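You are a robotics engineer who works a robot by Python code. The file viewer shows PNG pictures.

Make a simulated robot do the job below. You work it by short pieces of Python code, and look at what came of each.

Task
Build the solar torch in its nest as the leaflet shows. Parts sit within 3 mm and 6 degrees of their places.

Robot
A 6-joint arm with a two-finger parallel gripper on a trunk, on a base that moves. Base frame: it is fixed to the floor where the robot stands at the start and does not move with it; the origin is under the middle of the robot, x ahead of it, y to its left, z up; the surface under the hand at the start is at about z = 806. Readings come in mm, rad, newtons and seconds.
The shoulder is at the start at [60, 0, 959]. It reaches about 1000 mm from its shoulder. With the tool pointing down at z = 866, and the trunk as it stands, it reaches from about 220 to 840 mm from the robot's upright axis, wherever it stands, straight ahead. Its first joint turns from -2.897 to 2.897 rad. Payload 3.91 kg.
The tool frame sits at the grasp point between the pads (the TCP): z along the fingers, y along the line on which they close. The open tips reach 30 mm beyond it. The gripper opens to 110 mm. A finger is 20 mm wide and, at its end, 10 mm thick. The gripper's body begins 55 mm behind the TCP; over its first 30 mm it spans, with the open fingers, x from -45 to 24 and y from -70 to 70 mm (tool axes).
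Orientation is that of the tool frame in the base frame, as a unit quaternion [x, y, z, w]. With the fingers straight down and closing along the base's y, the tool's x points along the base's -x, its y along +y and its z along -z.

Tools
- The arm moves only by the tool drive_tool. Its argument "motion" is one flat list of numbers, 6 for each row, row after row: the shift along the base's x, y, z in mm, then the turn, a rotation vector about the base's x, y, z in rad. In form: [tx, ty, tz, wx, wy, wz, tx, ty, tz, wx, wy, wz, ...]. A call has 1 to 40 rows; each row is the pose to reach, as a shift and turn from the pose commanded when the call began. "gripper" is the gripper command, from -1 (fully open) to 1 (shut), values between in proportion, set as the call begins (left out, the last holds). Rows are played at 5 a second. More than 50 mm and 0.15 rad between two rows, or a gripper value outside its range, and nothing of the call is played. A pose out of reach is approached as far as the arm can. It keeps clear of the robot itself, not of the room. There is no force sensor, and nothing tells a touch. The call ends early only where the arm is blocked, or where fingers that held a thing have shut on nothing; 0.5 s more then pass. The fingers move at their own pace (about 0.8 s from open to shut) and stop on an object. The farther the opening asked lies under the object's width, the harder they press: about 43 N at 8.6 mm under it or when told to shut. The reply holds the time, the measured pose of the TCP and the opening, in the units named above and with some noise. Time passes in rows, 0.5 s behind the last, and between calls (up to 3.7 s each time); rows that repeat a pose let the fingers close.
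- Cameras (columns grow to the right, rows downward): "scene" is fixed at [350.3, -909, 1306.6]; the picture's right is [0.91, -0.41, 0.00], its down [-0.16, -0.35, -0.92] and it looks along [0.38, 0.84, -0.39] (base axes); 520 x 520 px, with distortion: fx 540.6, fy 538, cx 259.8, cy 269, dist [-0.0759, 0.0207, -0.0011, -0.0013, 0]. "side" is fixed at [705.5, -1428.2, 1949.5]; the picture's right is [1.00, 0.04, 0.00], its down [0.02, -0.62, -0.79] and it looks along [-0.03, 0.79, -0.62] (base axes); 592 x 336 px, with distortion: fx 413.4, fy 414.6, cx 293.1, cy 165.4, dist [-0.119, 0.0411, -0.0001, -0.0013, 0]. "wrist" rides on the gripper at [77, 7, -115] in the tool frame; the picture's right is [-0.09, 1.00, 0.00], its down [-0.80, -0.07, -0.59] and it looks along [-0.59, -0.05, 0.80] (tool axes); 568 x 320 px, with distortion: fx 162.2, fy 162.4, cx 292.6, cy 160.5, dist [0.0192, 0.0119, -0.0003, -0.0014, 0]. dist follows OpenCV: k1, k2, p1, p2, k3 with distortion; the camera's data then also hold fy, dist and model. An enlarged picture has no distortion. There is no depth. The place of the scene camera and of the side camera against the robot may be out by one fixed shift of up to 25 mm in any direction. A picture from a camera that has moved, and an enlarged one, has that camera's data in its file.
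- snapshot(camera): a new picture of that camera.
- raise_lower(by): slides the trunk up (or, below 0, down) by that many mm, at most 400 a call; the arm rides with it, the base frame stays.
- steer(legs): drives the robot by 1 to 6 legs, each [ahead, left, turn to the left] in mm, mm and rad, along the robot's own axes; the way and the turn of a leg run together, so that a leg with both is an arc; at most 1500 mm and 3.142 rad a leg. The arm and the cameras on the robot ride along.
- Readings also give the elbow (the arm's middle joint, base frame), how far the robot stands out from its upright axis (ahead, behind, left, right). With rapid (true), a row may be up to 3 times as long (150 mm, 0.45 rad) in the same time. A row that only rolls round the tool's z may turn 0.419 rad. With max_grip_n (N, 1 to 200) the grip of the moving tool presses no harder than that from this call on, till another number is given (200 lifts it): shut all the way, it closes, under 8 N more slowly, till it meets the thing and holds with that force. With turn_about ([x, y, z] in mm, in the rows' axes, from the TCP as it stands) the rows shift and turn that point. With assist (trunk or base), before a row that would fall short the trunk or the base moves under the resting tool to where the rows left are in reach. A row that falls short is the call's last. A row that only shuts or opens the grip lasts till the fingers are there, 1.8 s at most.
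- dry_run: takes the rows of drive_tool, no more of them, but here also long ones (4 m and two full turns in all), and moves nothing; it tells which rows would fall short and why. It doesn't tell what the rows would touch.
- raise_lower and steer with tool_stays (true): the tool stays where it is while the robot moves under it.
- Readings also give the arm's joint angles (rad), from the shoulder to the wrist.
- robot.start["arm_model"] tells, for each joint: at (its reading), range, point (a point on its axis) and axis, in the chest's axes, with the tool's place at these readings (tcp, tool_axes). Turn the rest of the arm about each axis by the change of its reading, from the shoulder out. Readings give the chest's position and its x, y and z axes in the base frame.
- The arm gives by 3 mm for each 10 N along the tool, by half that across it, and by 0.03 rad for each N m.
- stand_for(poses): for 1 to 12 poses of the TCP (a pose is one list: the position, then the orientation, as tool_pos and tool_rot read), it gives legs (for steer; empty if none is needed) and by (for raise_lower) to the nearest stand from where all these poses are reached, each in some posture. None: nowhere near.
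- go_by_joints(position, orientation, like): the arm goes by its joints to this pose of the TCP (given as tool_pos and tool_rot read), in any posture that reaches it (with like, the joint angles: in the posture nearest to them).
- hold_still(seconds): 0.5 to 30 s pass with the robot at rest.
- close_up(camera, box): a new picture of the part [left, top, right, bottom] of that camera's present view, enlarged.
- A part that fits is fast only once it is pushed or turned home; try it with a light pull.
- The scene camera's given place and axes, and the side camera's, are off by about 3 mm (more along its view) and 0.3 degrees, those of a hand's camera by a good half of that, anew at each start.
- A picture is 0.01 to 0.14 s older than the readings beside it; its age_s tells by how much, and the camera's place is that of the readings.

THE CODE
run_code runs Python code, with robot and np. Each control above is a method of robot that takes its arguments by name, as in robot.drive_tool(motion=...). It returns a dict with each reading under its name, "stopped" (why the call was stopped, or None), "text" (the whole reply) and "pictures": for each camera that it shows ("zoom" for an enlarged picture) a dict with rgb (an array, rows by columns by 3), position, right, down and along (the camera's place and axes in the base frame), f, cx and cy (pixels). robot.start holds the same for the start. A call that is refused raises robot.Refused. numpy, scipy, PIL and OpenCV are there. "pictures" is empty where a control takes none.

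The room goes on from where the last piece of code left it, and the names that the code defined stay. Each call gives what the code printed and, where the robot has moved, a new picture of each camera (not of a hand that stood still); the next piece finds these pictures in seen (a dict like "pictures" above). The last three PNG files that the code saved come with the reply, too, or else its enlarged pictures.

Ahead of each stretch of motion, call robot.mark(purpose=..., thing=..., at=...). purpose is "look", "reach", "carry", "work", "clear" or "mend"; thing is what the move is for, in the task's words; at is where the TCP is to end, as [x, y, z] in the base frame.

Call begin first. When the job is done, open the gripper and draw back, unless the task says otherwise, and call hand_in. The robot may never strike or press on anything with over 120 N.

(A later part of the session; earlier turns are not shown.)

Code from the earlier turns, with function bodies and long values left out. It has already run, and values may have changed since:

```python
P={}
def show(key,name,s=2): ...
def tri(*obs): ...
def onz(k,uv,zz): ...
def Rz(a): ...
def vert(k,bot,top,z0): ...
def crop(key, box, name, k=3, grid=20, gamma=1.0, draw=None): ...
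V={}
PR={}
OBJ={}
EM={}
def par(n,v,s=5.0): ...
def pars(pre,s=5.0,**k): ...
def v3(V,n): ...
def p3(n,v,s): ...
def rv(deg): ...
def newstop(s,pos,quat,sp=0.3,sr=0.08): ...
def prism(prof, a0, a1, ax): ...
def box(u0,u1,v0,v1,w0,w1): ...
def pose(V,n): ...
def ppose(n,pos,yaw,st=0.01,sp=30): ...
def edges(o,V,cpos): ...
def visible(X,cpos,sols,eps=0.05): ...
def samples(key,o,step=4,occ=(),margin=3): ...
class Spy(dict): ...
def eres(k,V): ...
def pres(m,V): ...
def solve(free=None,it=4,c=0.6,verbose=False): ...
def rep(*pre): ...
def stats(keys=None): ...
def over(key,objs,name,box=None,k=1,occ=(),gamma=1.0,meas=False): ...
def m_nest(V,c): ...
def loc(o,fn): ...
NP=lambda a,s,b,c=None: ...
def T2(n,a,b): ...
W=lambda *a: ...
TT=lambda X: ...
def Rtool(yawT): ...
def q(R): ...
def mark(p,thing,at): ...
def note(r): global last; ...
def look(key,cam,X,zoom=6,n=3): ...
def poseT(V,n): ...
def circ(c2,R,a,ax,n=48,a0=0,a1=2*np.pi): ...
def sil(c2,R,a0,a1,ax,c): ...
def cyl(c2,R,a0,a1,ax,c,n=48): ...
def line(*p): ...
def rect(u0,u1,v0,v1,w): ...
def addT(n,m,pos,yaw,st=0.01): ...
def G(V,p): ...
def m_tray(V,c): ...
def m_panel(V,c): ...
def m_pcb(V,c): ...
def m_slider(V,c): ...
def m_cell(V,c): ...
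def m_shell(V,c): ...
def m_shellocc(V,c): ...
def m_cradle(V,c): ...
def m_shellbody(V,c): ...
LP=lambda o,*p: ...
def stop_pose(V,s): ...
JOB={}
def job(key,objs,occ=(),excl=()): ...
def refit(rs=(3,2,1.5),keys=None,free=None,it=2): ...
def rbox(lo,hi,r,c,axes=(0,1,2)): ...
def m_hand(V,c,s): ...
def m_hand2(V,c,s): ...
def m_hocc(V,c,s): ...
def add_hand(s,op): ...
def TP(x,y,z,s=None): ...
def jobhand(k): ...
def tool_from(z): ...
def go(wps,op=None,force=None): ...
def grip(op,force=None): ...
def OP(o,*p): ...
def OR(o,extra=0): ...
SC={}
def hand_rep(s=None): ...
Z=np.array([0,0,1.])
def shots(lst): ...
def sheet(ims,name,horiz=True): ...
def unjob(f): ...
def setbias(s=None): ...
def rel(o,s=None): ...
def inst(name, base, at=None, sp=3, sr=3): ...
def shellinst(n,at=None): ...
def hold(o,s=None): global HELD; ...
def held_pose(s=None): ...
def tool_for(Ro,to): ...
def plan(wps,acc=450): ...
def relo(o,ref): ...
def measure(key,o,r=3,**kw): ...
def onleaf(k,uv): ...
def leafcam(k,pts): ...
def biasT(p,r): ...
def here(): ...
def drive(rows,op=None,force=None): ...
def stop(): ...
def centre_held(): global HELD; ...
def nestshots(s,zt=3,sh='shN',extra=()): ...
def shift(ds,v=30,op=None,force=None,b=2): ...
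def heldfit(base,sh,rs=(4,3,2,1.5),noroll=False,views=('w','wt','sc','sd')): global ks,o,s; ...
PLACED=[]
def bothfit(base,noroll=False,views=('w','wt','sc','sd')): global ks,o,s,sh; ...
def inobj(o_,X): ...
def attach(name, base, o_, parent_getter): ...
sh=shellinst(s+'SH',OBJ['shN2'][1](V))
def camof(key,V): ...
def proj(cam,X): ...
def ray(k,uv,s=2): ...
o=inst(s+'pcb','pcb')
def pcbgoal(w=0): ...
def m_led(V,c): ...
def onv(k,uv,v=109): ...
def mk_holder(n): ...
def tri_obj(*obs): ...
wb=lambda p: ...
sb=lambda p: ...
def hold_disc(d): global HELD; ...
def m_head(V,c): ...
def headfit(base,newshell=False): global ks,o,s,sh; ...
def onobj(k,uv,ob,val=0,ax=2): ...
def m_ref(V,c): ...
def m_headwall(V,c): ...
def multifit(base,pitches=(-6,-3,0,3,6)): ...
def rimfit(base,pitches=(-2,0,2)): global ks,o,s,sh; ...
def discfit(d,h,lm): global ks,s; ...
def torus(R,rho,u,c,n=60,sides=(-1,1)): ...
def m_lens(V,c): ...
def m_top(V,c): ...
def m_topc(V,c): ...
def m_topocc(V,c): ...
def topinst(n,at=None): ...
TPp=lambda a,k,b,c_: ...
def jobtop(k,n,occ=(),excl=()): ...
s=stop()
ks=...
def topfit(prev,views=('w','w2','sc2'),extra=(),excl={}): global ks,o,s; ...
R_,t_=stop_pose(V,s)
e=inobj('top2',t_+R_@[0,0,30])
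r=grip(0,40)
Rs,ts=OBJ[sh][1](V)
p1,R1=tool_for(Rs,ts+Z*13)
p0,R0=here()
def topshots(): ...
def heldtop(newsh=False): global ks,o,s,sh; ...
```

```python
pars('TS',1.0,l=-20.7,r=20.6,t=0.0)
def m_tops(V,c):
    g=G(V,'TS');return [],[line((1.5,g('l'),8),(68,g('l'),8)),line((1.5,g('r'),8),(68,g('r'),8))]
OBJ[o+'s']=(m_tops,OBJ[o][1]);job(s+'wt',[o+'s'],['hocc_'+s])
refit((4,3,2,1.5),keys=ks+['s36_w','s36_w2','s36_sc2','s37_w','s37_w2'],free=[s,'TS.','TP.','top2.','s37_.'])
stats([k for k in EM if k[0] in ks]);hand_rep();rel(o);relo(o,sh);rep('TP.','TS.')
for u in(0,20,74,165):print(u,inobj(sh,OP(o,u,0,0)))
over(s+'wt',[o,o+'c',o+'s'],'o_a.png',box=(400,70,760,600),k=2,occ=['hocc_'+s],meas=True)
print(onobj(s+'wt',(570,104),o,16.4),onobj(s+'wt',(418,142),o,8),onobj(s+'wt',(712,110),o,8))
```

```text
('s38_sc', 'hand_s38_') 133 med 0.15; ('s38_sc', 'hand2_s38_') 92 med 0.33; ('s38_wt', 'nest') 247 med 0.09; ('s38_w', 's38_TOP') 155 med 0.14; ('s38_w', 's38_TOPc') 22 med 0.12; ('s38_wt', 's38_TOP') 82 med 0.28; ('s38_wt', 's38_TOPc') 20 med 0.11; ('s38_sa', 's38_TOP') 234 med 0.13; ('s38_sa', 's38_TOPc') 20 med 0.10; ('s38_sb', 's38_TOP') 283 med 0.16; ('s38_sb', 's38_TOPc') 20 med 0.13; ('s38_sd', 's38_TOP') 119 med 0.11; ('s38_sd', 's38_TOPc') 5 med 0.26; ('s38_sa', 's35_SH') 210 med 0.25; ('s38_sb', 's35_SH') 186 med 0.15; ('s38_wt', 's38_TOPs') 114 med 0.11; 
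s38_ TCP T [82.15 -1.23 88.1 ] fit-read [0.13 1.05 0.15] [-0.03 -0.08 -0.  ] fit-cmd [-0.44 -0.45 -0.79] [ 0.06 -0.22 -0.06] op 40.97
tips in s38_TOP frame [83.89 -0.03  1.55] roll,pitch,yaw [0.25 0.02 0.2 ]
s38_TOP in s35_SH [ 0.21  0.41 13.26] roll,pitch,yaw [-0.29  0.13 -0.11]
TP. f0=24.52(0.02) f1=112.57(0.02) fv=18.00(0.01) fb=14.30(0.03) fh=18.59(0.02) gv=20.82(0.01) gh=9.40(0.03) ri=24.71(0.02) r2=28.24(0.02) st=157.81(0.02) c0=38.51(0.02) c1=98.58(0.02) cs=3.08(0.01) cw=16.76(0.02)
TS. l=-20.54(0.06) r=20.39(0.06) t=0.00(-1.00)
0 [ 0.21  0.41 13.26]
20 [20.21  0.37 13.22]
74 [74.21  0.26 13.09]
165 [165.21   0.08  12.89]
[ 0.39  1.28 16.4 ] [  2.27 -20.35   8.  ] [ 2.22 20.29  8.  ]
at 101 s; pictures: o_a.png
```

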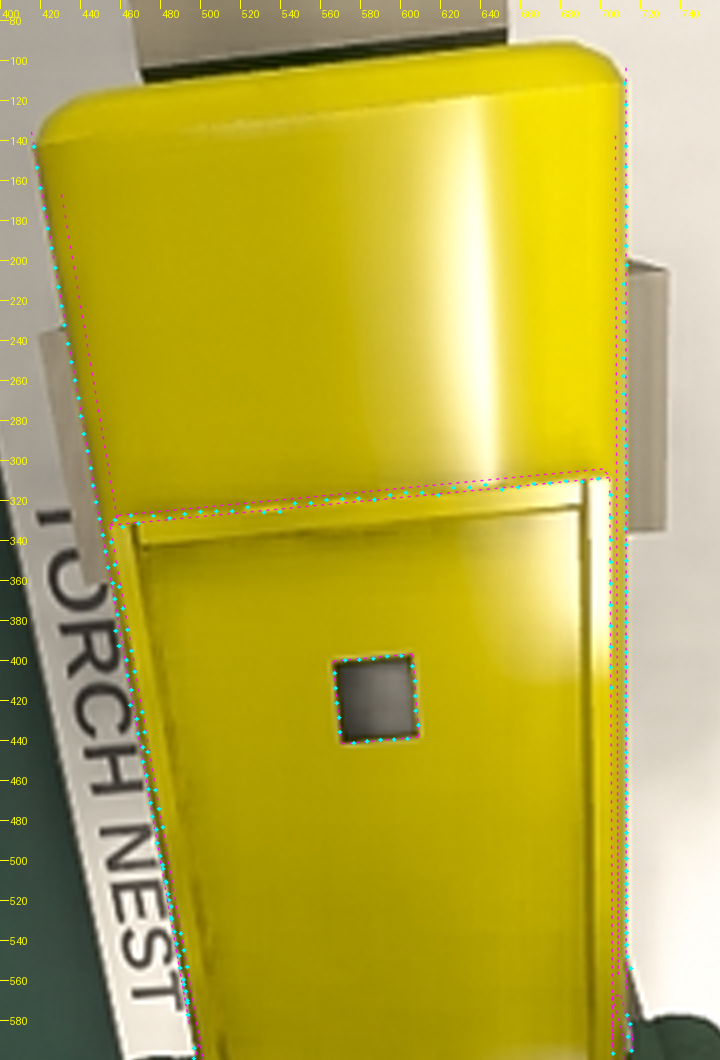

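```python
hold(o);setbias()
Rs,ts=OBJ[sh][1](V)
p1,R1=tool_for(Rs,ts+Rs@[0.15,0,5])
mark('carry','upper shell',p1-Z*5)
go([(p1,R1,20,2)])
def heldtop(newsh=True):
    global s,o,ks,sh
    s=stop();o=topinst(s+'TOP',held_pose())
    if newsh: sh=shellinst(s+'SH',OBJ[sh][1](V))
    ks=topshots()
    jobhand(s+'sc');job(s+'wt',['nest'],['hbig_'+s,sh+'body',o+'occ',o])
    refit((12,8,5,3),keys=ks,free=[s+'.']);topinst(o,held_pose())
    for k in('w','wt','sa','sb','sd'): jobtop(s+k,o,[('hocc_' if k[0]=='w' else 'hbig_')+s])
    OBJ[o+'s']=(m_tops,OBJ[o][1]);job(s+'wt',[o+'s'],['hocc_'+s])
    for k in('sa','sb','sd'): job(s+k,[sh],['hbig_'+s,sh+'occ','nest',o+'occ']+PLACED)
    refit((4,3,2,1.5),keys=ks,free=[s]);stats([k for k in EM if k[0] in ks]);hand_rep();rel(o);relo(o,sh);relo(sh,'nest');hold(o)
    for u in(0,74,165):print(u,inobj(sh,OP(o,u,0,0)))
heldtop(False)
over(s+'sa',[o,o+'c',sh],'o_sa.png',occ=['hocc_'+s,o+'occ',sh+'occ'])
show(s+'sb','o_sb.png')
```

```text
t=101.9 rows=4 T=[83.04 -1.98 80.5 ] read-cmd=[ 0.58 -0.78 -0.31] rot=[-0.07 -0.25 -0.08] open=39.2 stopped=None
('s39_sc', 'hand_s39_') 131 med 0.14; ('s39_sc', 'hand2_s39_') 89 med 0.33; ('s39_wt', 'nest') 272 med 0.12; ('s39_w', 's39_TOP') 149 med 0.15; ('s39_w', 's39_TOPc') 22 med 0.07; ('s39_wt', 's39_TOP') 80 med 0.29; ('s39_wt', 's39_TOPc') 20 med 0.13; ('s39_sa', 's39_TOP') 246 med 0.14; ('s39_sa', 's39_TOPc') 20 med 0.13; ('s39_sb', 's39_TOP') 286 med 0.10; ('s39_sb', 's39_TOPc') 20 med 0.05; ('s39_sd', 's39_TOP') 116 med 0.13; ('s39_sd', 's39_TOPc') 6 med 0.17; ('s39_wt', 's39_TOPs') 115 med 0.08; ('s39_sa', 's35_SH') 151 med 0.17; ('s39_sb', 's35_SH') 117 med 0.23; ('s39_sd', 's35_SH') 30 med 0.74; 
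s39_ TCP T [81.59 -2.42 79.49] fit-read [ 0.76 -0.11  0.15] [-0.06  0.08 -0.06] fit-cmd [-0.87 -1.22 -1.32] [-0.15 -0.09 -0.12] op 40.97
tips in s39_TOP frame [83.93 -0.05  1.52] roll,pitch,yaw [ 0.18 -0.03  0.22]
s39_TOP in s35_SH [-0.38 -0.76  4.76] roll,pitch,yaw [-0.14  0.18 -0.08]
s35_SH in nest [-0.11  0.12 40.1 ] roll,pitch,yaw [-0.11  0.02 -0.01]
0 [-0.38 -0.76  4.76]
74 [73.62 -0.86  4.52]
165 [164.62  -0.98   4.24]
at 102 s; pictures: scene, wrist, side, o_sa.png, o_sb.png
```

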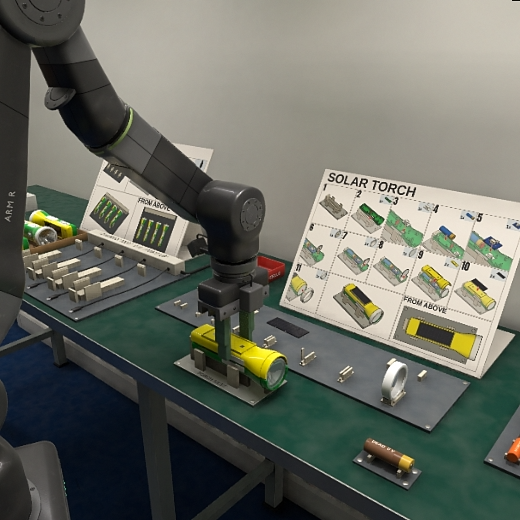

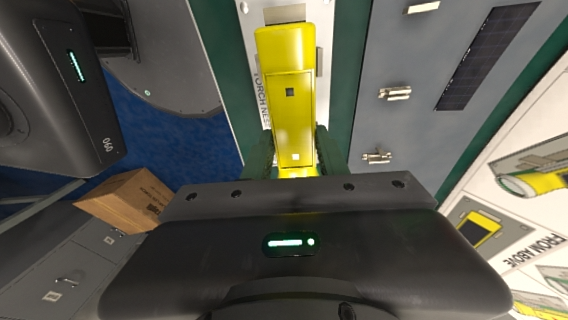

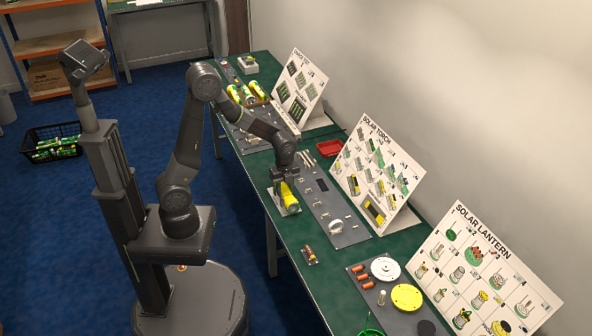

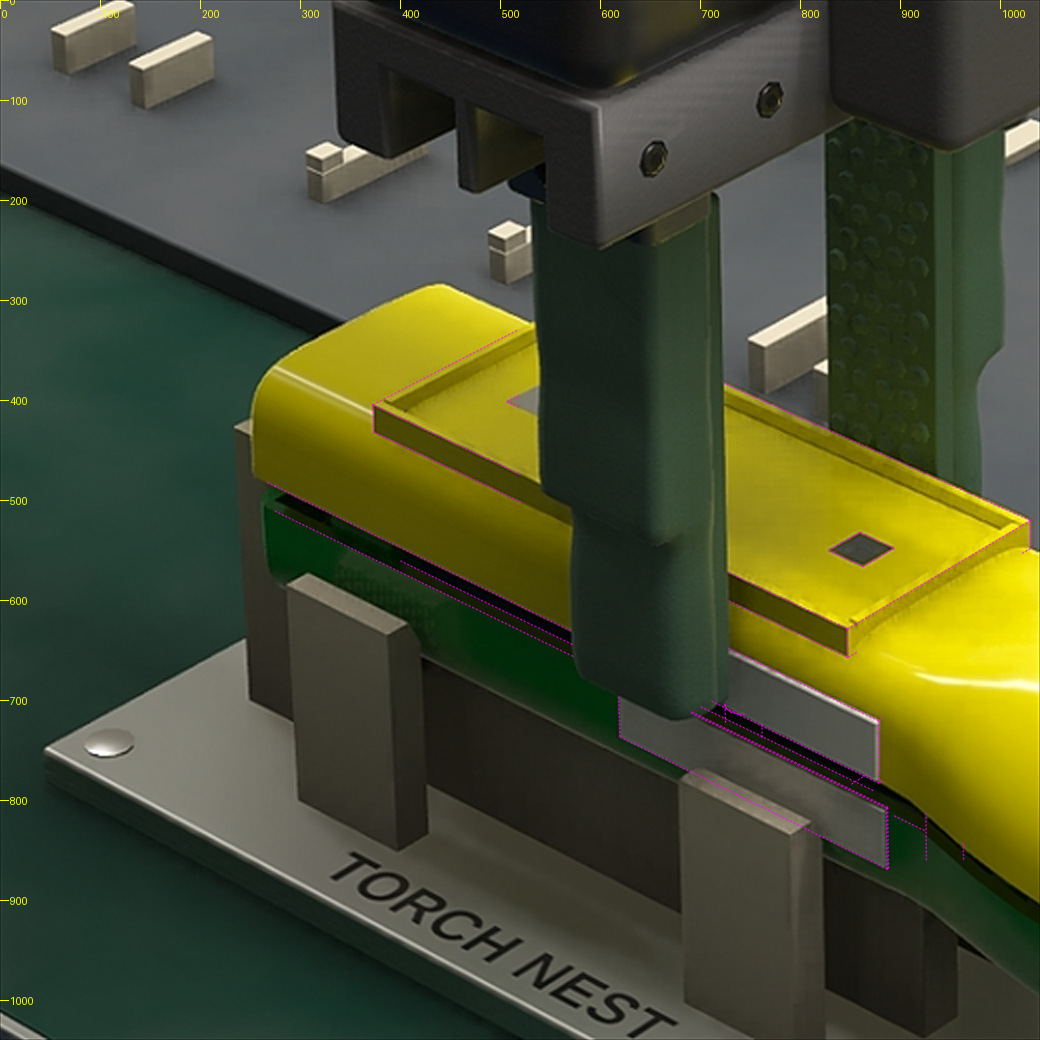

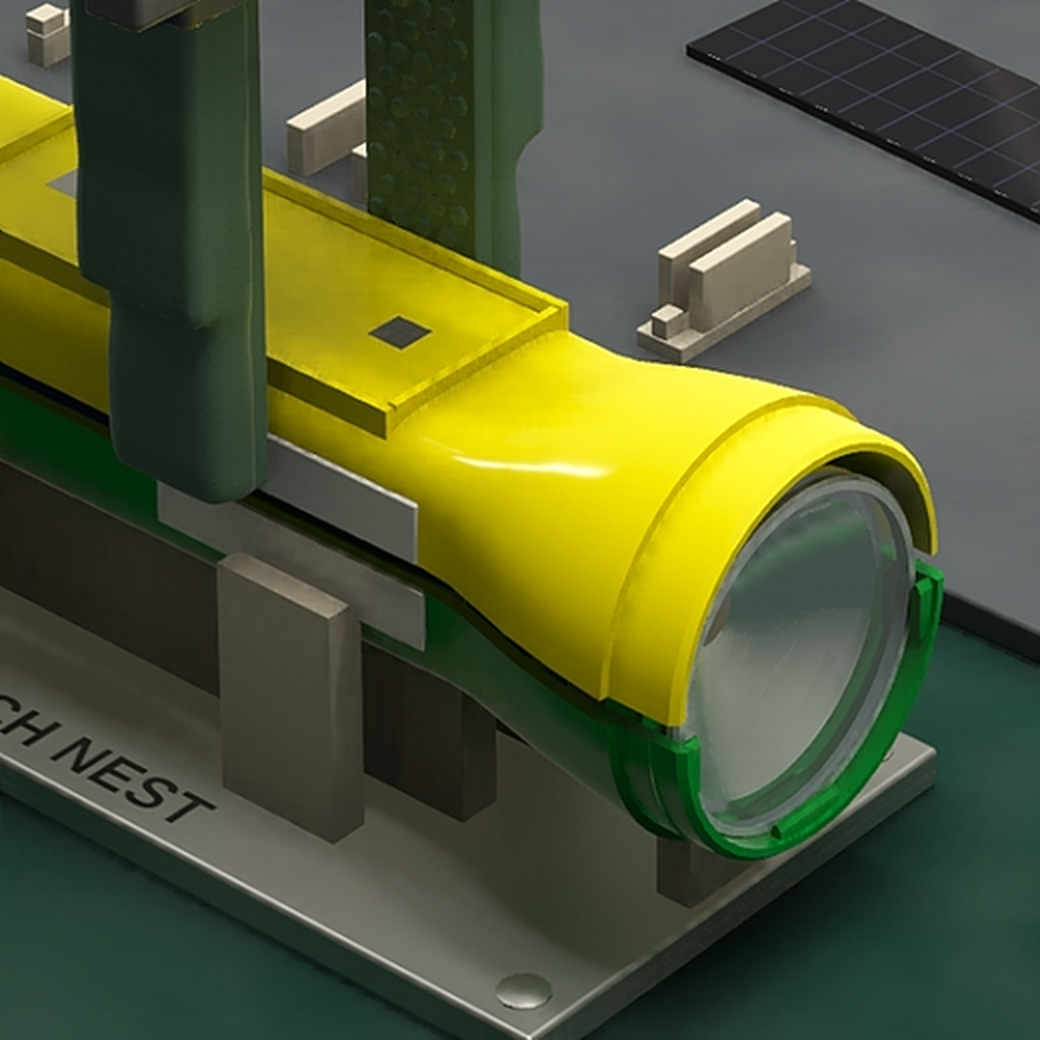

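```python
biasT([-0.7,-0.9,-1.2],[-0.1,-0.15,-0.08])
Rs,ts=OBJ[sh][1](V)
pa,R1=tool_for(Rs,ts+Rs@[0.1,0,3.6]);pb,_=tool_for(Rs,ts+Rs@[0.1,0,-5])
mark('work','upper shell',pb+Z*5)
go([(pa,R1,6,0.5),(pb,R1,9,1)])
heldtop(True)
over(s+'sa',[o,o+'c',sh],'o_sa.png',occ=['hocc_'+s,o+'occ',sh+'occ'])
show(s+'sb','o_sb.png')
```

```text
t=103.4 rows=7 T=[81.8  -0.85 75.3 ] read-cmd=[-0.87 -0.11  4.11] rot=[ 0.09 -0.1  -0.21] open=39.2 stopped=None
('s40_sc', 'hand_s40_') 132 med 0.22; ('s40_sc', 'hand2_s40_') 93 med 0.33; ('s40_wt', 'nest') 286 med 0.10; ('s40_w', 's40_TOP') 147 med 0.14; ('s40_w', 's40_TOPc') 22 med 0.15; ('s40_wt', 's40_TOP') 79 med 0.23; ('s40_wt', 's40_TOPc') 20 med 0.17; ('s40_sa', 's40_TOP') 245 med 0.14; ('s40_sa', 's40_TOPc') 20 med 0.13; ('s40_sb', 's40_TOP') 282 med 0.14; ('s40_sb', 's40_TOPc') 20 med 0.08; ('s40_sd', 's40_TOP') 118 med 0.29; ('s40_sd', 's40_TOPc') 6 med 0.27; ('s40_wt', 's40_TOPs') 115 med 0.10; ('s40_sa', 's40_SH') 96 med 0.10; ('s40_sb', 's40_SH') 82 med 0.27; ('s40_sd', 's40_SH') 31 med 0.21; 
s40_ TCP T [81.88 -1.72 75.1 ] fit-read [0.38 0.12 0.49] [-0.09 -0.11  0.07] fit-cmd [-0.79 -0.98  3.9 ] [ 0.07 -0.23 -0.16] op 40.94
tips in s40_TOP frame [83.93 -0.03  1.53] roll,pitch,yaw [0.26 0.02 0.22]
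s40_TOP in s40_SH [-1.21  0.84 -0.73] roll,pitch,yaw [-0.29  0.19  0.24]
s40_SH in nest [ 1.15 -0.63 40.73] roll,pitch,yaw [ 0.27 -0.31 -0.32]
0 [-1.21  0.84 -0.73]
74 [72.79  1.15 -0.97]
165 [163.79   1.52  -1.27]
at 103 s; pictures: scene, wrist, side, o_sa.png, o_sb.png
```

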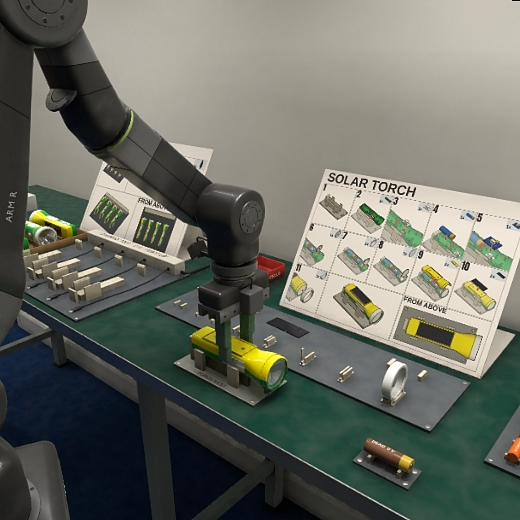

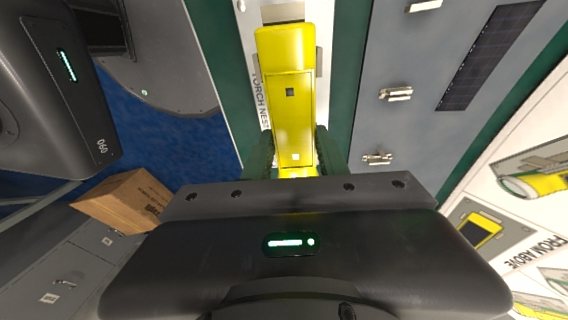

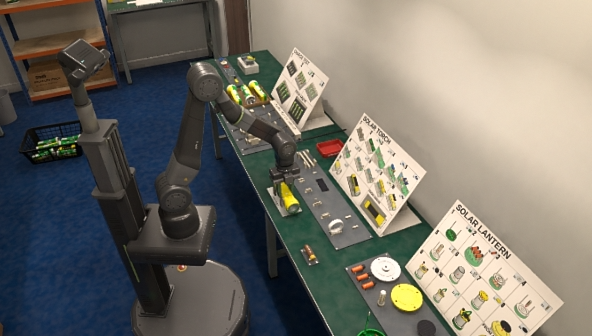

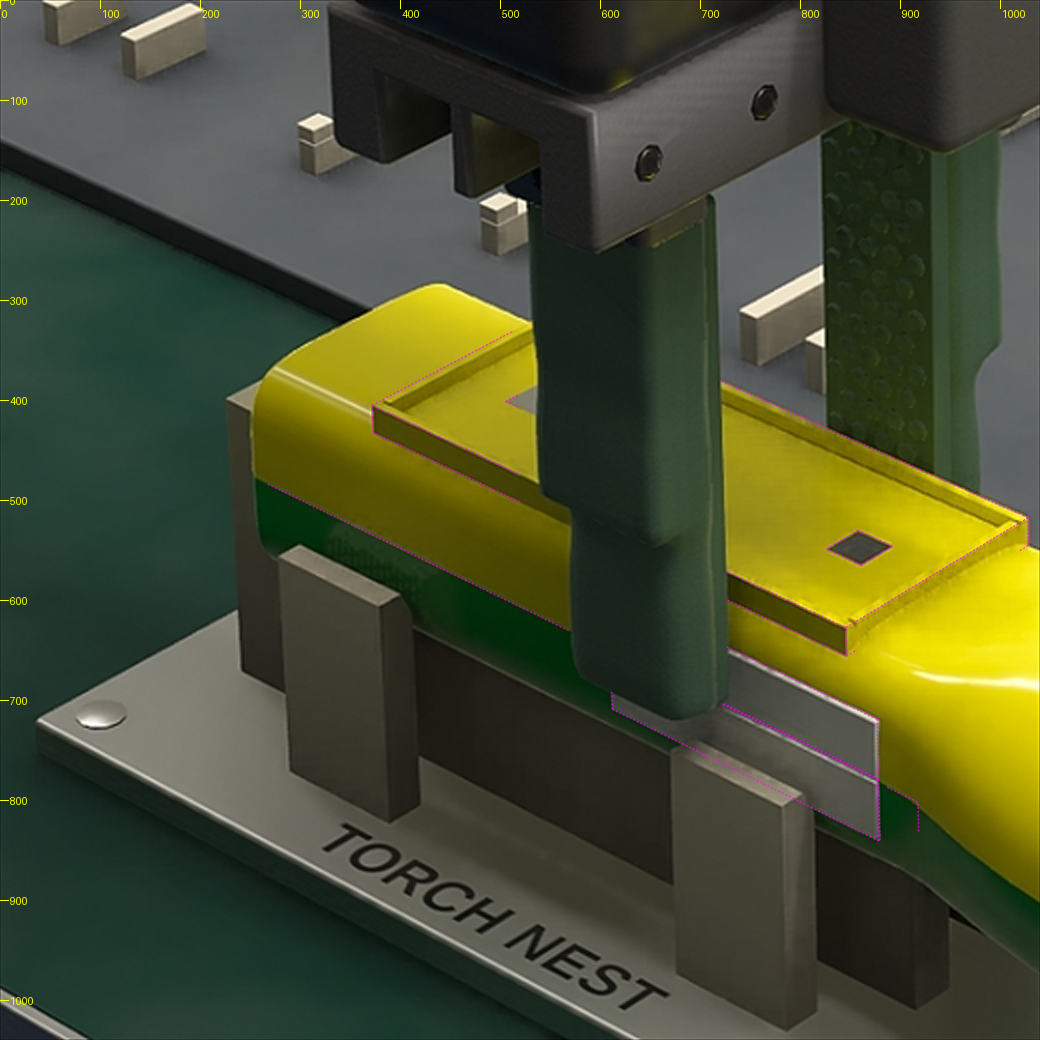

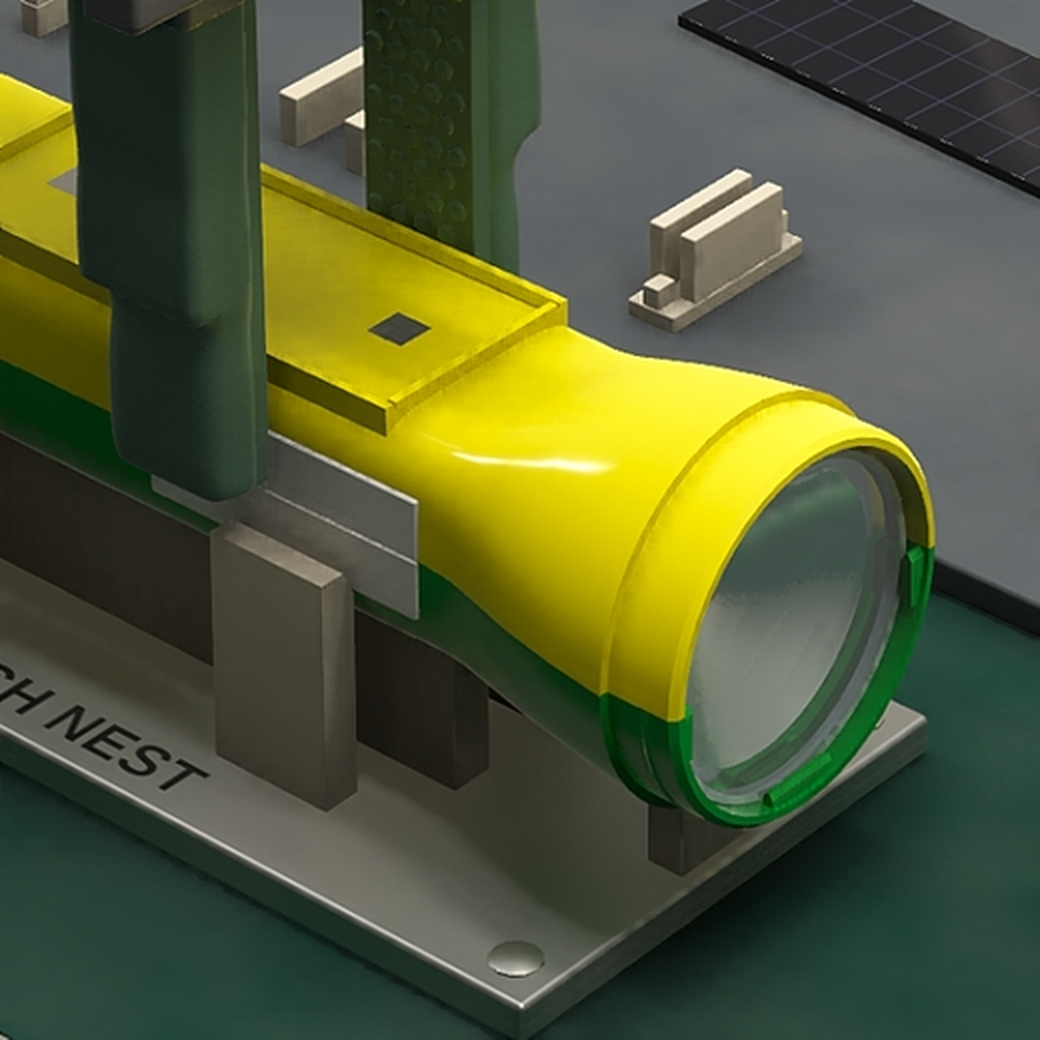

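```python
unjob(lambda k:k[1]==sh);sh='s35_SH';relo(o,sh);relo(o,'nest');oPress=o;sPress=s
mark('work','upper shell',here()[0]+Z*7.3)
shift(Z*7.3,12)
s=stop();o=topinst(s+'TOP',held_pose())
ks=topshots()
jobhand(s+'sc');job(s+'wt',['nest'],['hbig_'+s,sh+'body',o+'occ',o])
refit((12,8,5,3),keys=ks,free=[s+'.']);topinst(o,held_pose())
for k in('w','wt','sa','sb','sd'): jobtop(s+k,o,[('hocc_' if k[0]=='w' else 'hbig_')+s])
OBJ[o+'s']=(m_tops,OBJ[o][1]);job(s+'wt',[o+'s'],['hocc_'+s])
refit((4,3,2,1.5),keys=ks,free=[s]);hand_rep();rel(o);relo(o,'nest')
show(s+'sa','o_sa.png');show(s+'sb','o_sb.png')
```

```text
s40_TOP in s35_SH [ 0.06  0.1  -0.1 ] roll,pitch,yaw [ 0.1  -0.13 -0.08]
s40_TOP in nest [-0.05  0.23 39.99] roll,pitch,yaw [-0.02 -0.12 -0.09]
t=104.5 rows=5 T=[81.77 -3.04 77.5 ] read-cmd=[-0.9  -2.3  -0.99] rot=[-0.1  -0.23 -0.12] open=39.2 stopped=None
s41_ TCP T [81.86 -1.37 77.44] fit-read [-1.3  -0.43 -0.4 ] [-0.01 -0.02 -0.03] fit-cmd [-0.81 -0.63 -1.05] [-0.12 -0.22 -0.15] op 40.94
tips in s41_TOP frame [83.91 -0.04  1.56] roll,pitch,yaw [0.26 0.02 0.22]
s41_TOP in nest [-0.06  0.47 42.31] roll,pitch,yaw [-0.2  -0.11 -0.08]
at 105 s; pictures: scene, wrist, side, o_sa.png, o_sb.png
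```

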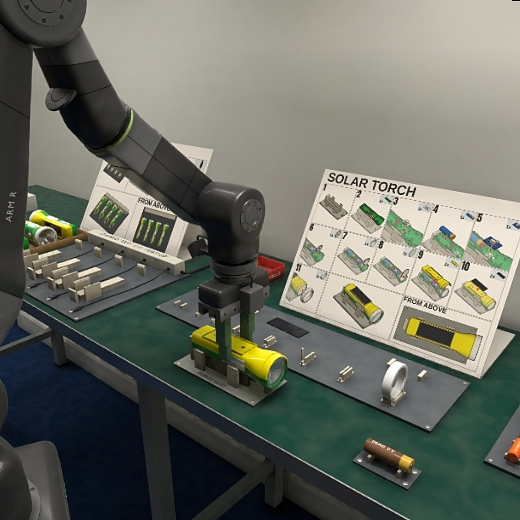

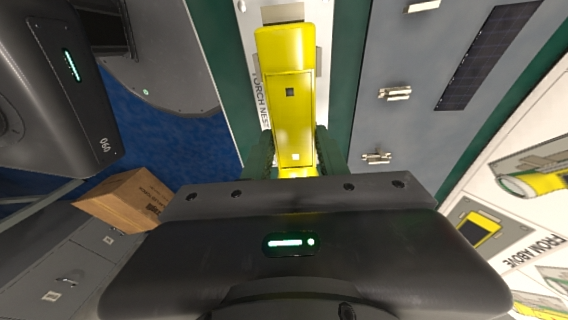

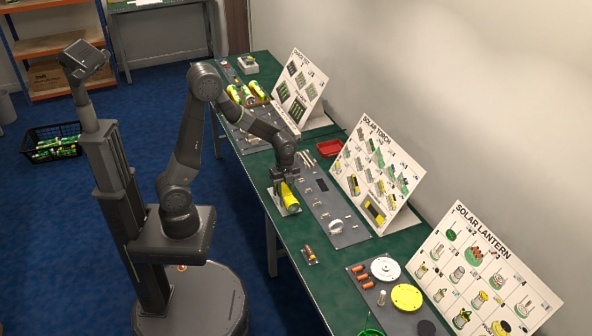

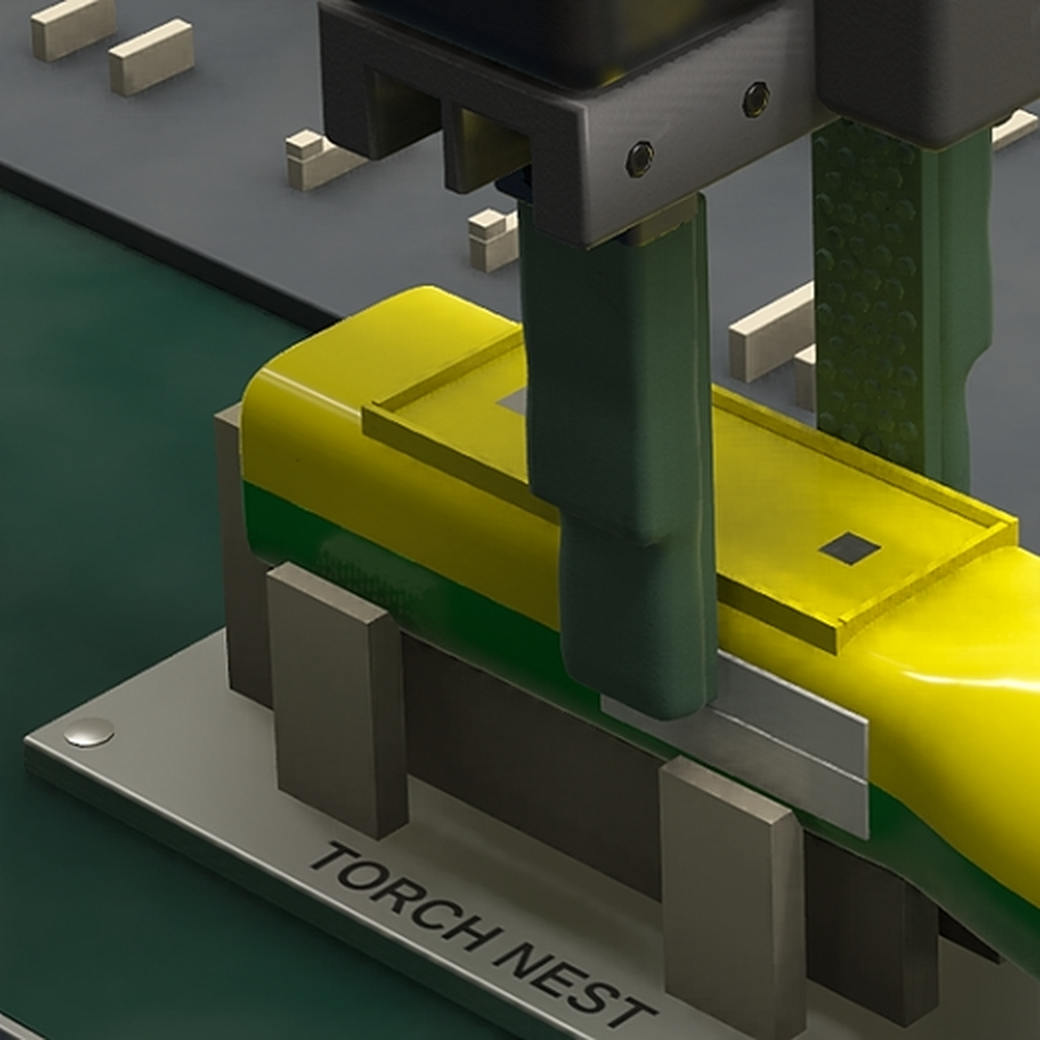

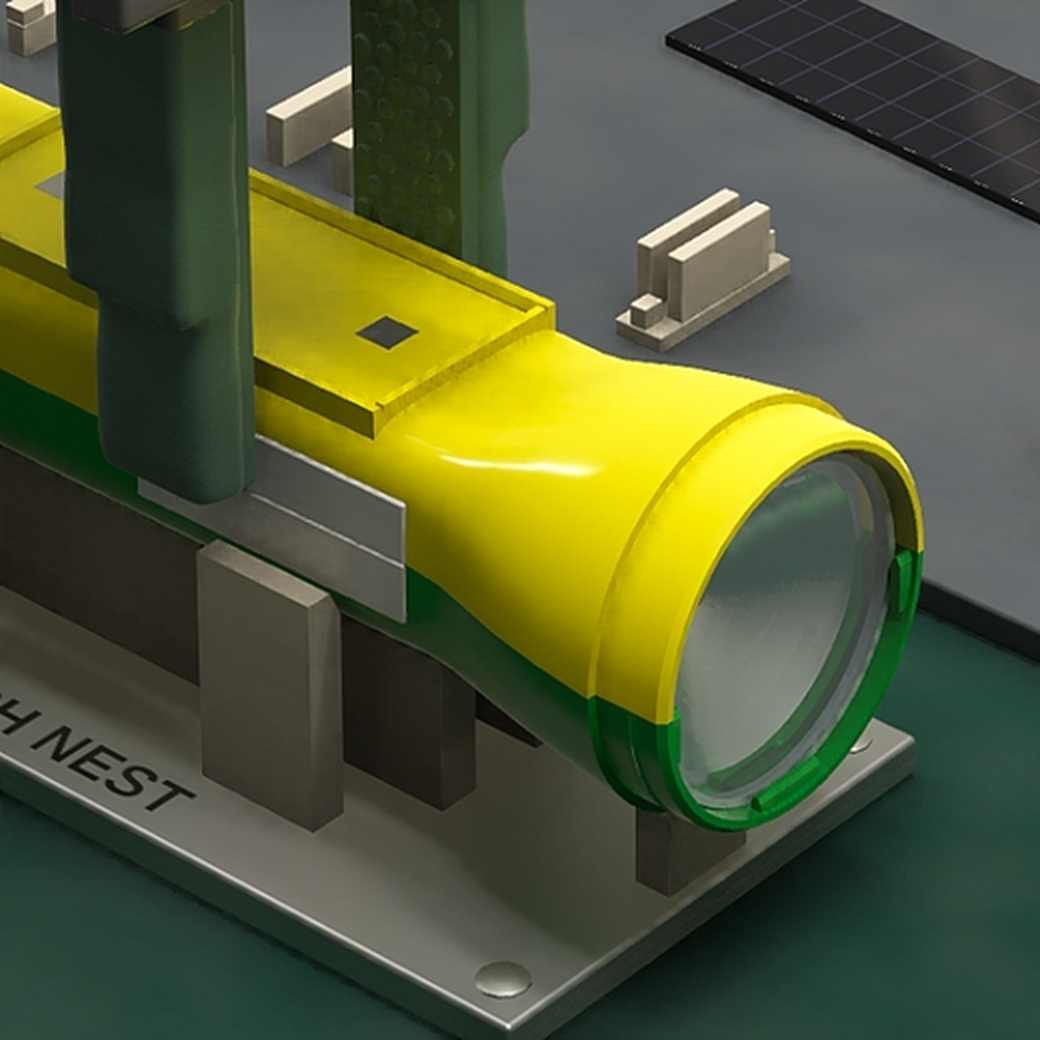

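```python
rep('panel.'); print([k for k in JOB if k[1]=='panel'])
kp=shots([('pw','wrist',OP('panel',0,0,0),2.6),('psc','scene',OP('panel',0,0,0),6),('psd','side',OP('panel',0,0,0),6)])
over(s+'pw',['panel'],'o_a.png');over(s+'psc',['panel'],'o_b.png',box=(220,340,820,700),k=2)
z=robot.close_up(camera='scene',box=[410,255,505,350])['pictures']['zoom']['rgb']
from PIL import Image
Image.fromarray(z).resize((1040,1040),Image.LANCZOS).save('o_c.png')
```

```text
panel. x=46.63(0.08) y=179.33(0.10) z=5.40(0.07) yaw=-4.83(0.05) roll=0.00(0.01) pitch=-0.00(0.01)
[('sc_led', 'panel'), ('sd_nest', 'panel'), ('w1_led', 'panel'), ('s6_wpan', 'panel'), ('s23_wp', 'panel'), ('s27_wp', 'panel')]
at 105 s; pictures: o_a.png, o_b.png, o_c.png
```

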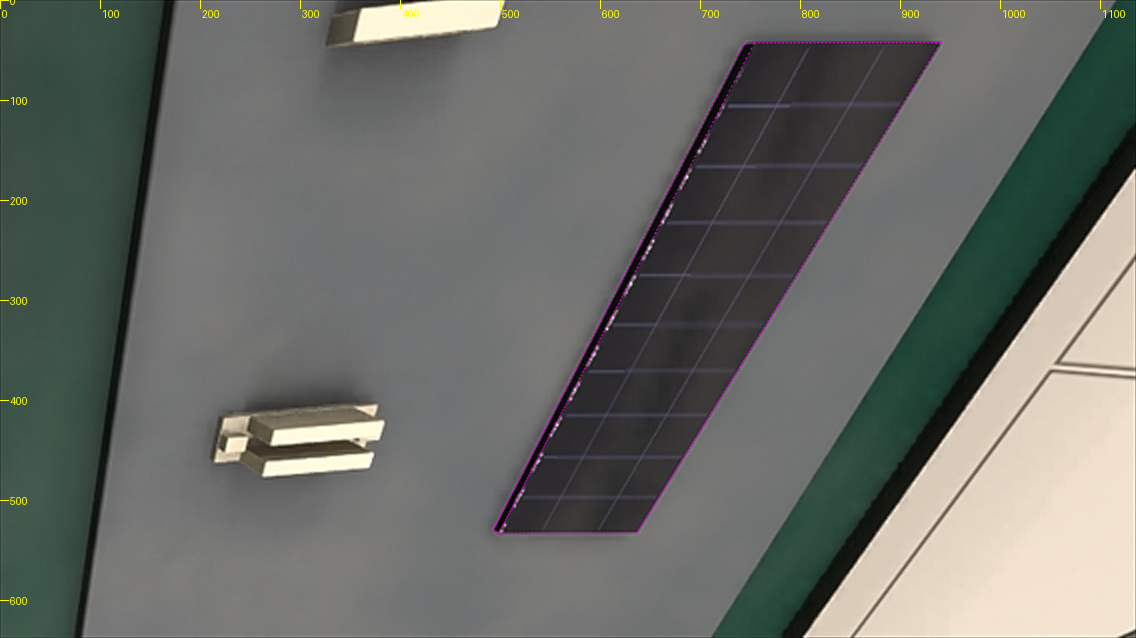

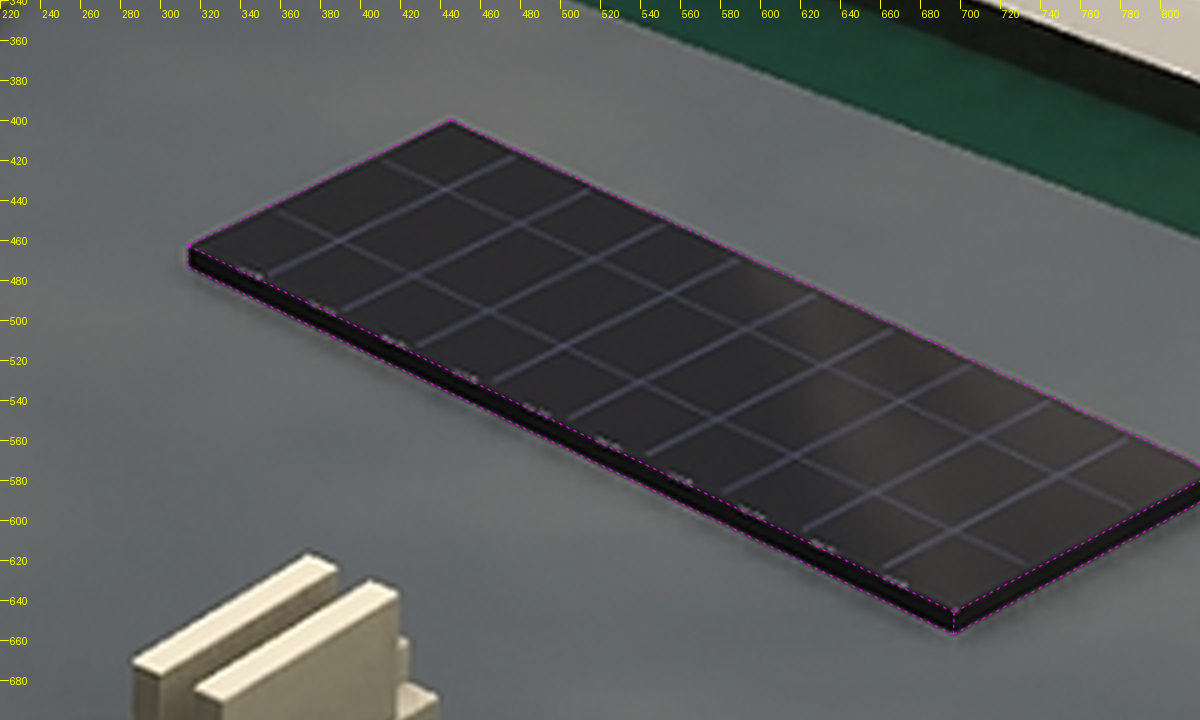

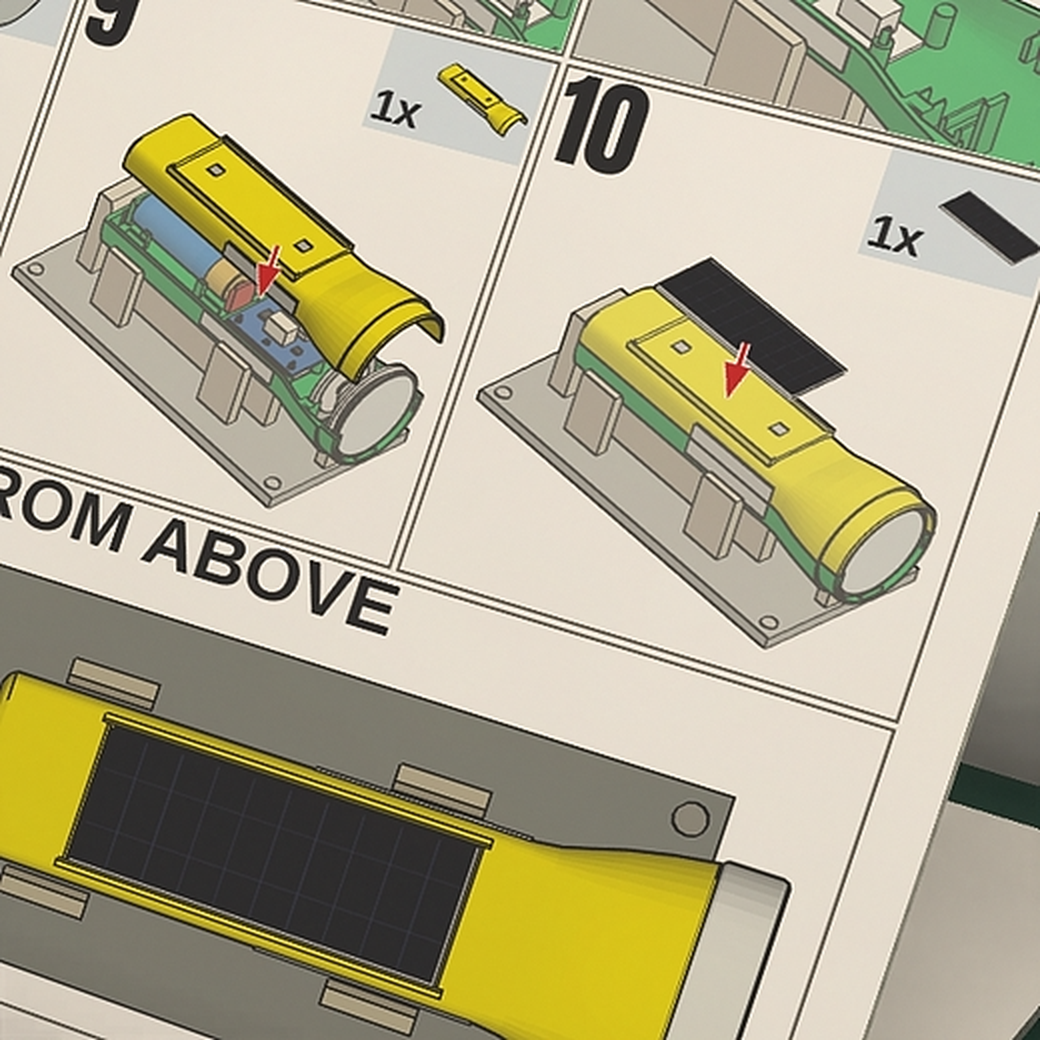

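```python
for k in kp: job(k,['panel'],['hbig_'+s])
refit((2,1.5),keys=['panel'],free=['panel.','PN.']);rep('panel.','PN.','tray.')
print([n for n in V if n[:2] in('FG','HD','H.','F.')][:40])
crop(s+'sa',(740,480,1040,680),'o_a.png',4)
crop(s+'w',(460,400,740,520),'o_b.png',4)
crop('s37_sc',(300,480,800,760),'o_c.png',2,gamma=0.6)
```

```text
panel. x=46.61(0.02) y=179.34(0.02) z=5.40(0.02) yaw=-4.84(0.03) roll=0.00(0.01) pitch=-0.00(0.01)
PN. l=41.48(0.02) w=15.45(0.01) t=1.96(0.03)
tray. x=-215.55(0.15) y=71.76(0.12) z=2.79(0.08) yaw=-0.01(0.02) roll=0.00(0.01) pitch=0.01(0.01)
['F.x', 'F.th', 'F.xo', 'F.tipo', 'F.tip', 'F.bx', 'F.by', 'F.bz', 'F.br', 'F.ro', 'F.pt', 'HD.f0', 'HD.f1', 'HD.fv0', 'HD.fv1', 'HD.fw', 'HD.st', 'HD.R2', 'HD.p0', 'HD.p1', 'HD.pv', 'HD.pw']
at 105 s; pictures: o_a.png, o_b.png, o_c.png
```

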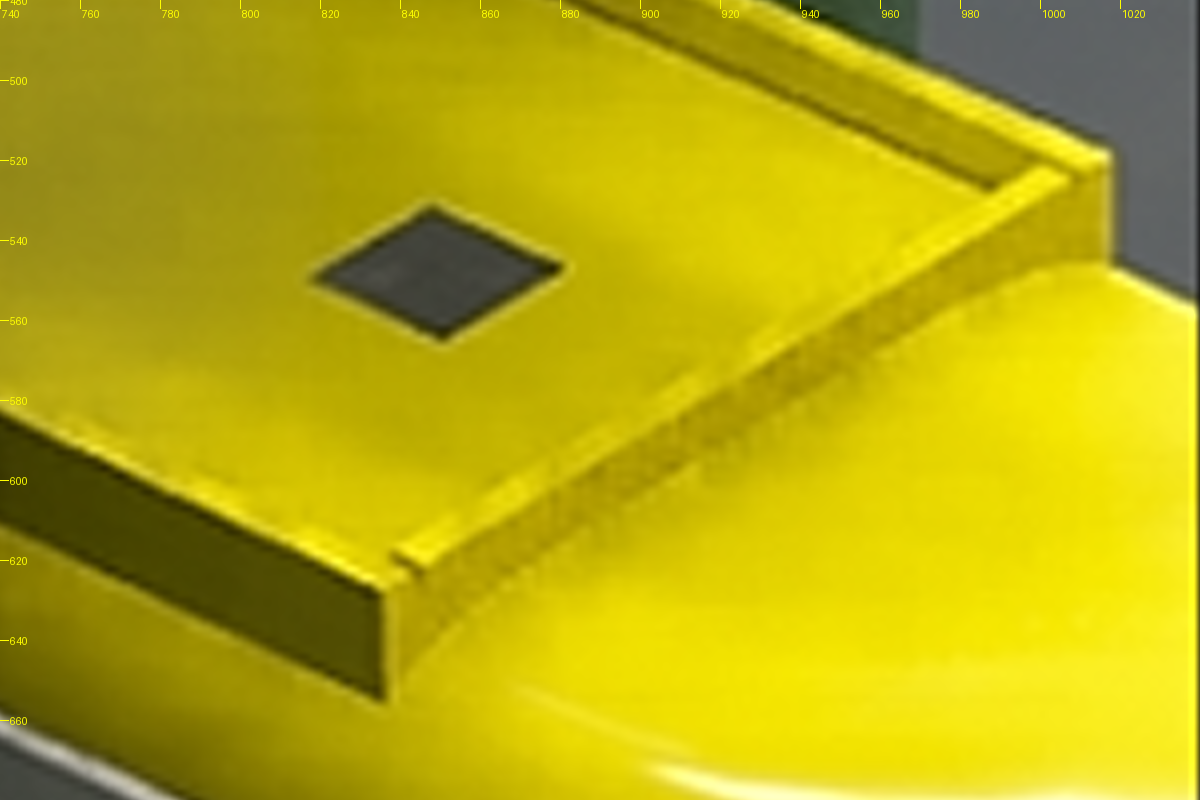

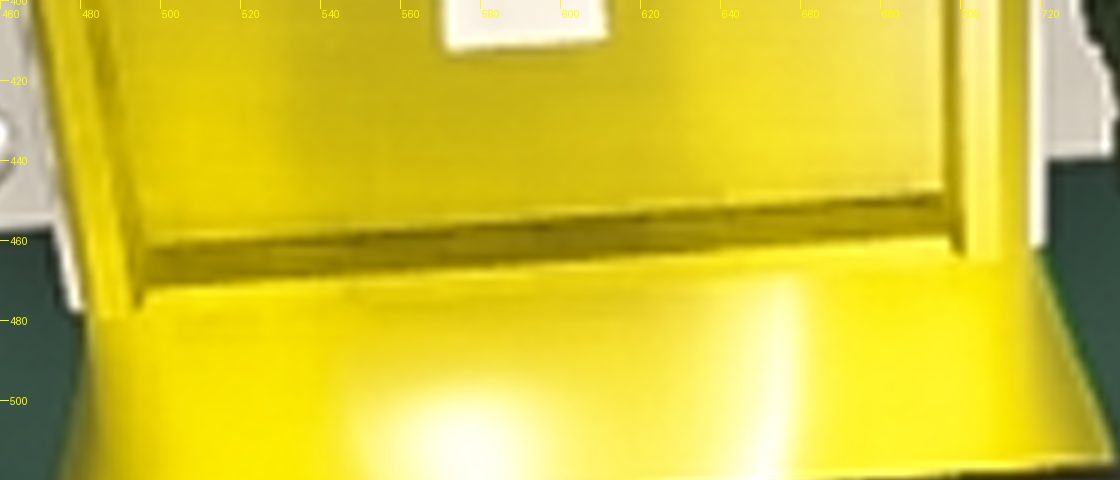

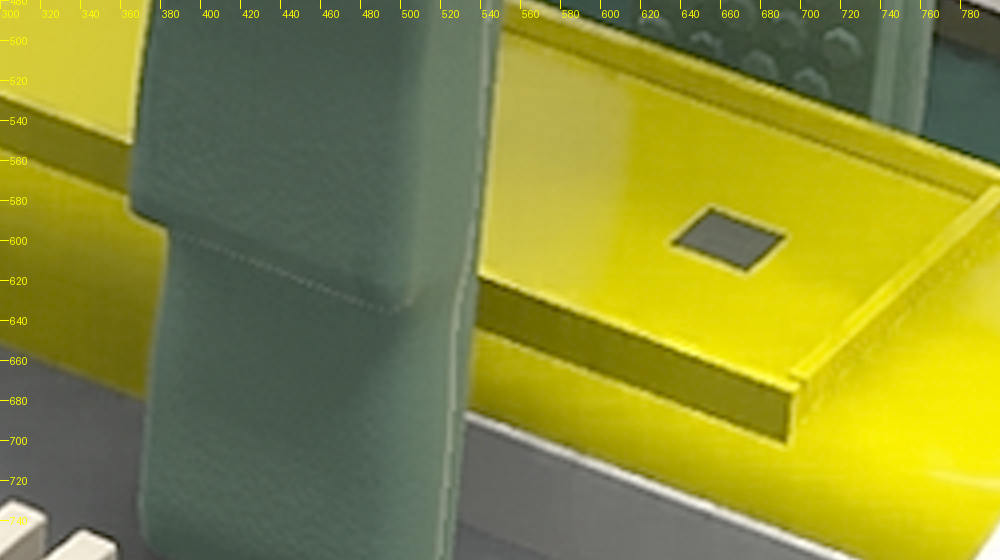

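```python
for uv,w in [((496,461.5),16.5),((696,447.5),16.5),((495,472),18.59),((697,458),18.59),((700.5,455),18.59),((492,470),18.59),((709.5,455),18.59)]: print(uv,w,onobj(s+'w',uv,o,w))
for uv,v in [((920,494),16),((920,482),16),((920,482),16.6),((980,522),16),((980,509),16.6)]: print(uv,onobj(s+'sa',uv,o,v,1))
rep('F.')
print([k for k in P if k.endswith('sc')][:60])
print([(k,round(V[k+'.op'],1),TT(stop_pose(V,k)[1]).round(0)) for k in SC])
```

```text
(496, 461.5) 16.5 [110.59 -16.02  16.5 ]
(696, 447.5) 16.5 [110.5   16.01  16.5 ]
(495, 472) 18.59 [111.03 -16.13  18.59]
(697, 458) 18.59 [110.96  15.95  18.59]
(700.5, 455) 18.59 [110.4   16.5   18.59]
(492, 470) 18.59 [110.58 -16.55  18.59]
(709.5, 455) 18.59 [110.52  17.92  18.59]
(920, 494) [96.95 16.   17.25]
(920, 482) [96.96 16.   19.1 ]
(920, 482) [96.42 16.6  18.63]
(980, 522) [107.63  16.    17.05]
(980, 509) [107.11  16.6   18.57]
F. x=9.86(0.01) th=10.74(0.10) xo=9.95(0.06) tipo=29.90(0.06) tip=30.01(0.01) bx=23.07(0.03) by=55.73(0.04) bz=-54.97(0.07) br=1.40(0.08) ro=2.47(0.19) pt=2.20(-1.00)
['s2_sc', 's3_sc', 's4_sc', 's5_sc', 's6_sc', 's7_sc', 's8_sc', 's9_sc', 's10_sc', 's11_sc', 's12_sc', 's13_sc', 's14_sc', 's15_sc', 's16_sc', 's17_sc', 's18_sc', 's19_sc', 's20_sc', 's21_sc', 's22_sc', 's23_sc', 's24_sc', 's25_sc', 's26_sc', 's27_sc', 's28_sc', 's29_sc', 's30_sc', 's31_sc', 's32_sc', 's33_sc', 's34_sc', 's35_sc', 's36_sc', 's37_sc', 's38_sc', 's39_sc', 's40_sc', 's41_sc', 's41_psc']
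[('s2_', np.float64(61.9), array([-131.,  185.,   92.])), ('s3_', np.float64(62.0), array([-132.,  185.,   53.])), ('s4_', np.float64(41.4), array([-131.,  185.,   53.])), ('s5_', np.float64(41.5), array([59., -1., 93.])), ('s6_', np.float64(41.5), array([58., -3., 63.])), ('s7_', np.float64(49.3), array([-178.,  109.,   45.])), ('s8_', np.float64(7.7), array([103.,  -2.,  75.])), ('s9_', np.float64(7.8), array([103.,  -2.,  63.])), ('s10_', np.float64(11.6), array([-96., 110.,  70.])), ('s11_', np.float64(34.0), array([-96., 109.,  46.])), ('s12_', np.float64(18.3), array([39., -2., 93.])), ('s13_', np.float64(18.5), array([38., -2., 74.])), ('s14_', np.float64(18.4), array([38., -3., 75.])), ('s15_', np.float64(26.7), array([-17., 112.,  47.])), ('s16_', np.float64(27.3), array([-15., 112.,  49.])), ('s17_', np.float64(8.6), array([101.,  -1.,  85.])), ('s18_', np.float64(8.5), array([100.,  -2.,  76.])), ('s19_', np.float64(8.6), array([100.,  -2.,  76.])), ('s20_', np.float64(8.6), array([100.,  -3.,  78.])), ('s21_', np.float64(8.4), array([100.,  -2.,  76.])), ('s22_', np.float64(8.5), array([100.,  -2.,  78.])), ('s23_', np.float64(17.3), array([ 60., 109.,  66.])), ('s24_', np.float64(2.8), array([142.,  -1.,  98.])), ('s25_', np.float64(2.4), array([141.,  -1.,  83.])), ('s26_', np.float64(2.1), array([142.,  -1.,  84.])), ('s27_', np.float64(63.5), array([146., 108.,  60.])), ('s28_', np.float64(49.6), array([159.,  -1.,  87.])), ('s29_', np.float64(49.8), array([158.,  -1.,  74.])), ('s30_', np.float64(63.6), array([158.,  -1.,  74.])), ('s31_', np.float64(64.6), array([221., 109.,  58.])), ('s32_', np.float64(49.4), array([165.,  -1.,  84.])), ('s33_', np.float64(49.5), array([162.,  -1.,  82.])), ('s34_', np.float64(49.5), array([163.,  -1.,  75.])), ('s35_',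 np.float64(63.5), array([162.,  -1.,  74.])), ('s36_', np.float64(63.2), array([253., 190.,  36.])), ('s37_', np.float64(63.5), array([225., 180.,  35.])), ('s38_', np.float64(41.0), array([82., -1., 88.])), ('s39_', np.float64(41.0), array([82., -2., 79.])), ('s40_', np.float64(40.9), array([82., -2., 75.])), ('s41_', np.float64(40.9), array([82., -1., 77.]))]
at 105 s; pictures: none, as the robot has not moved
```

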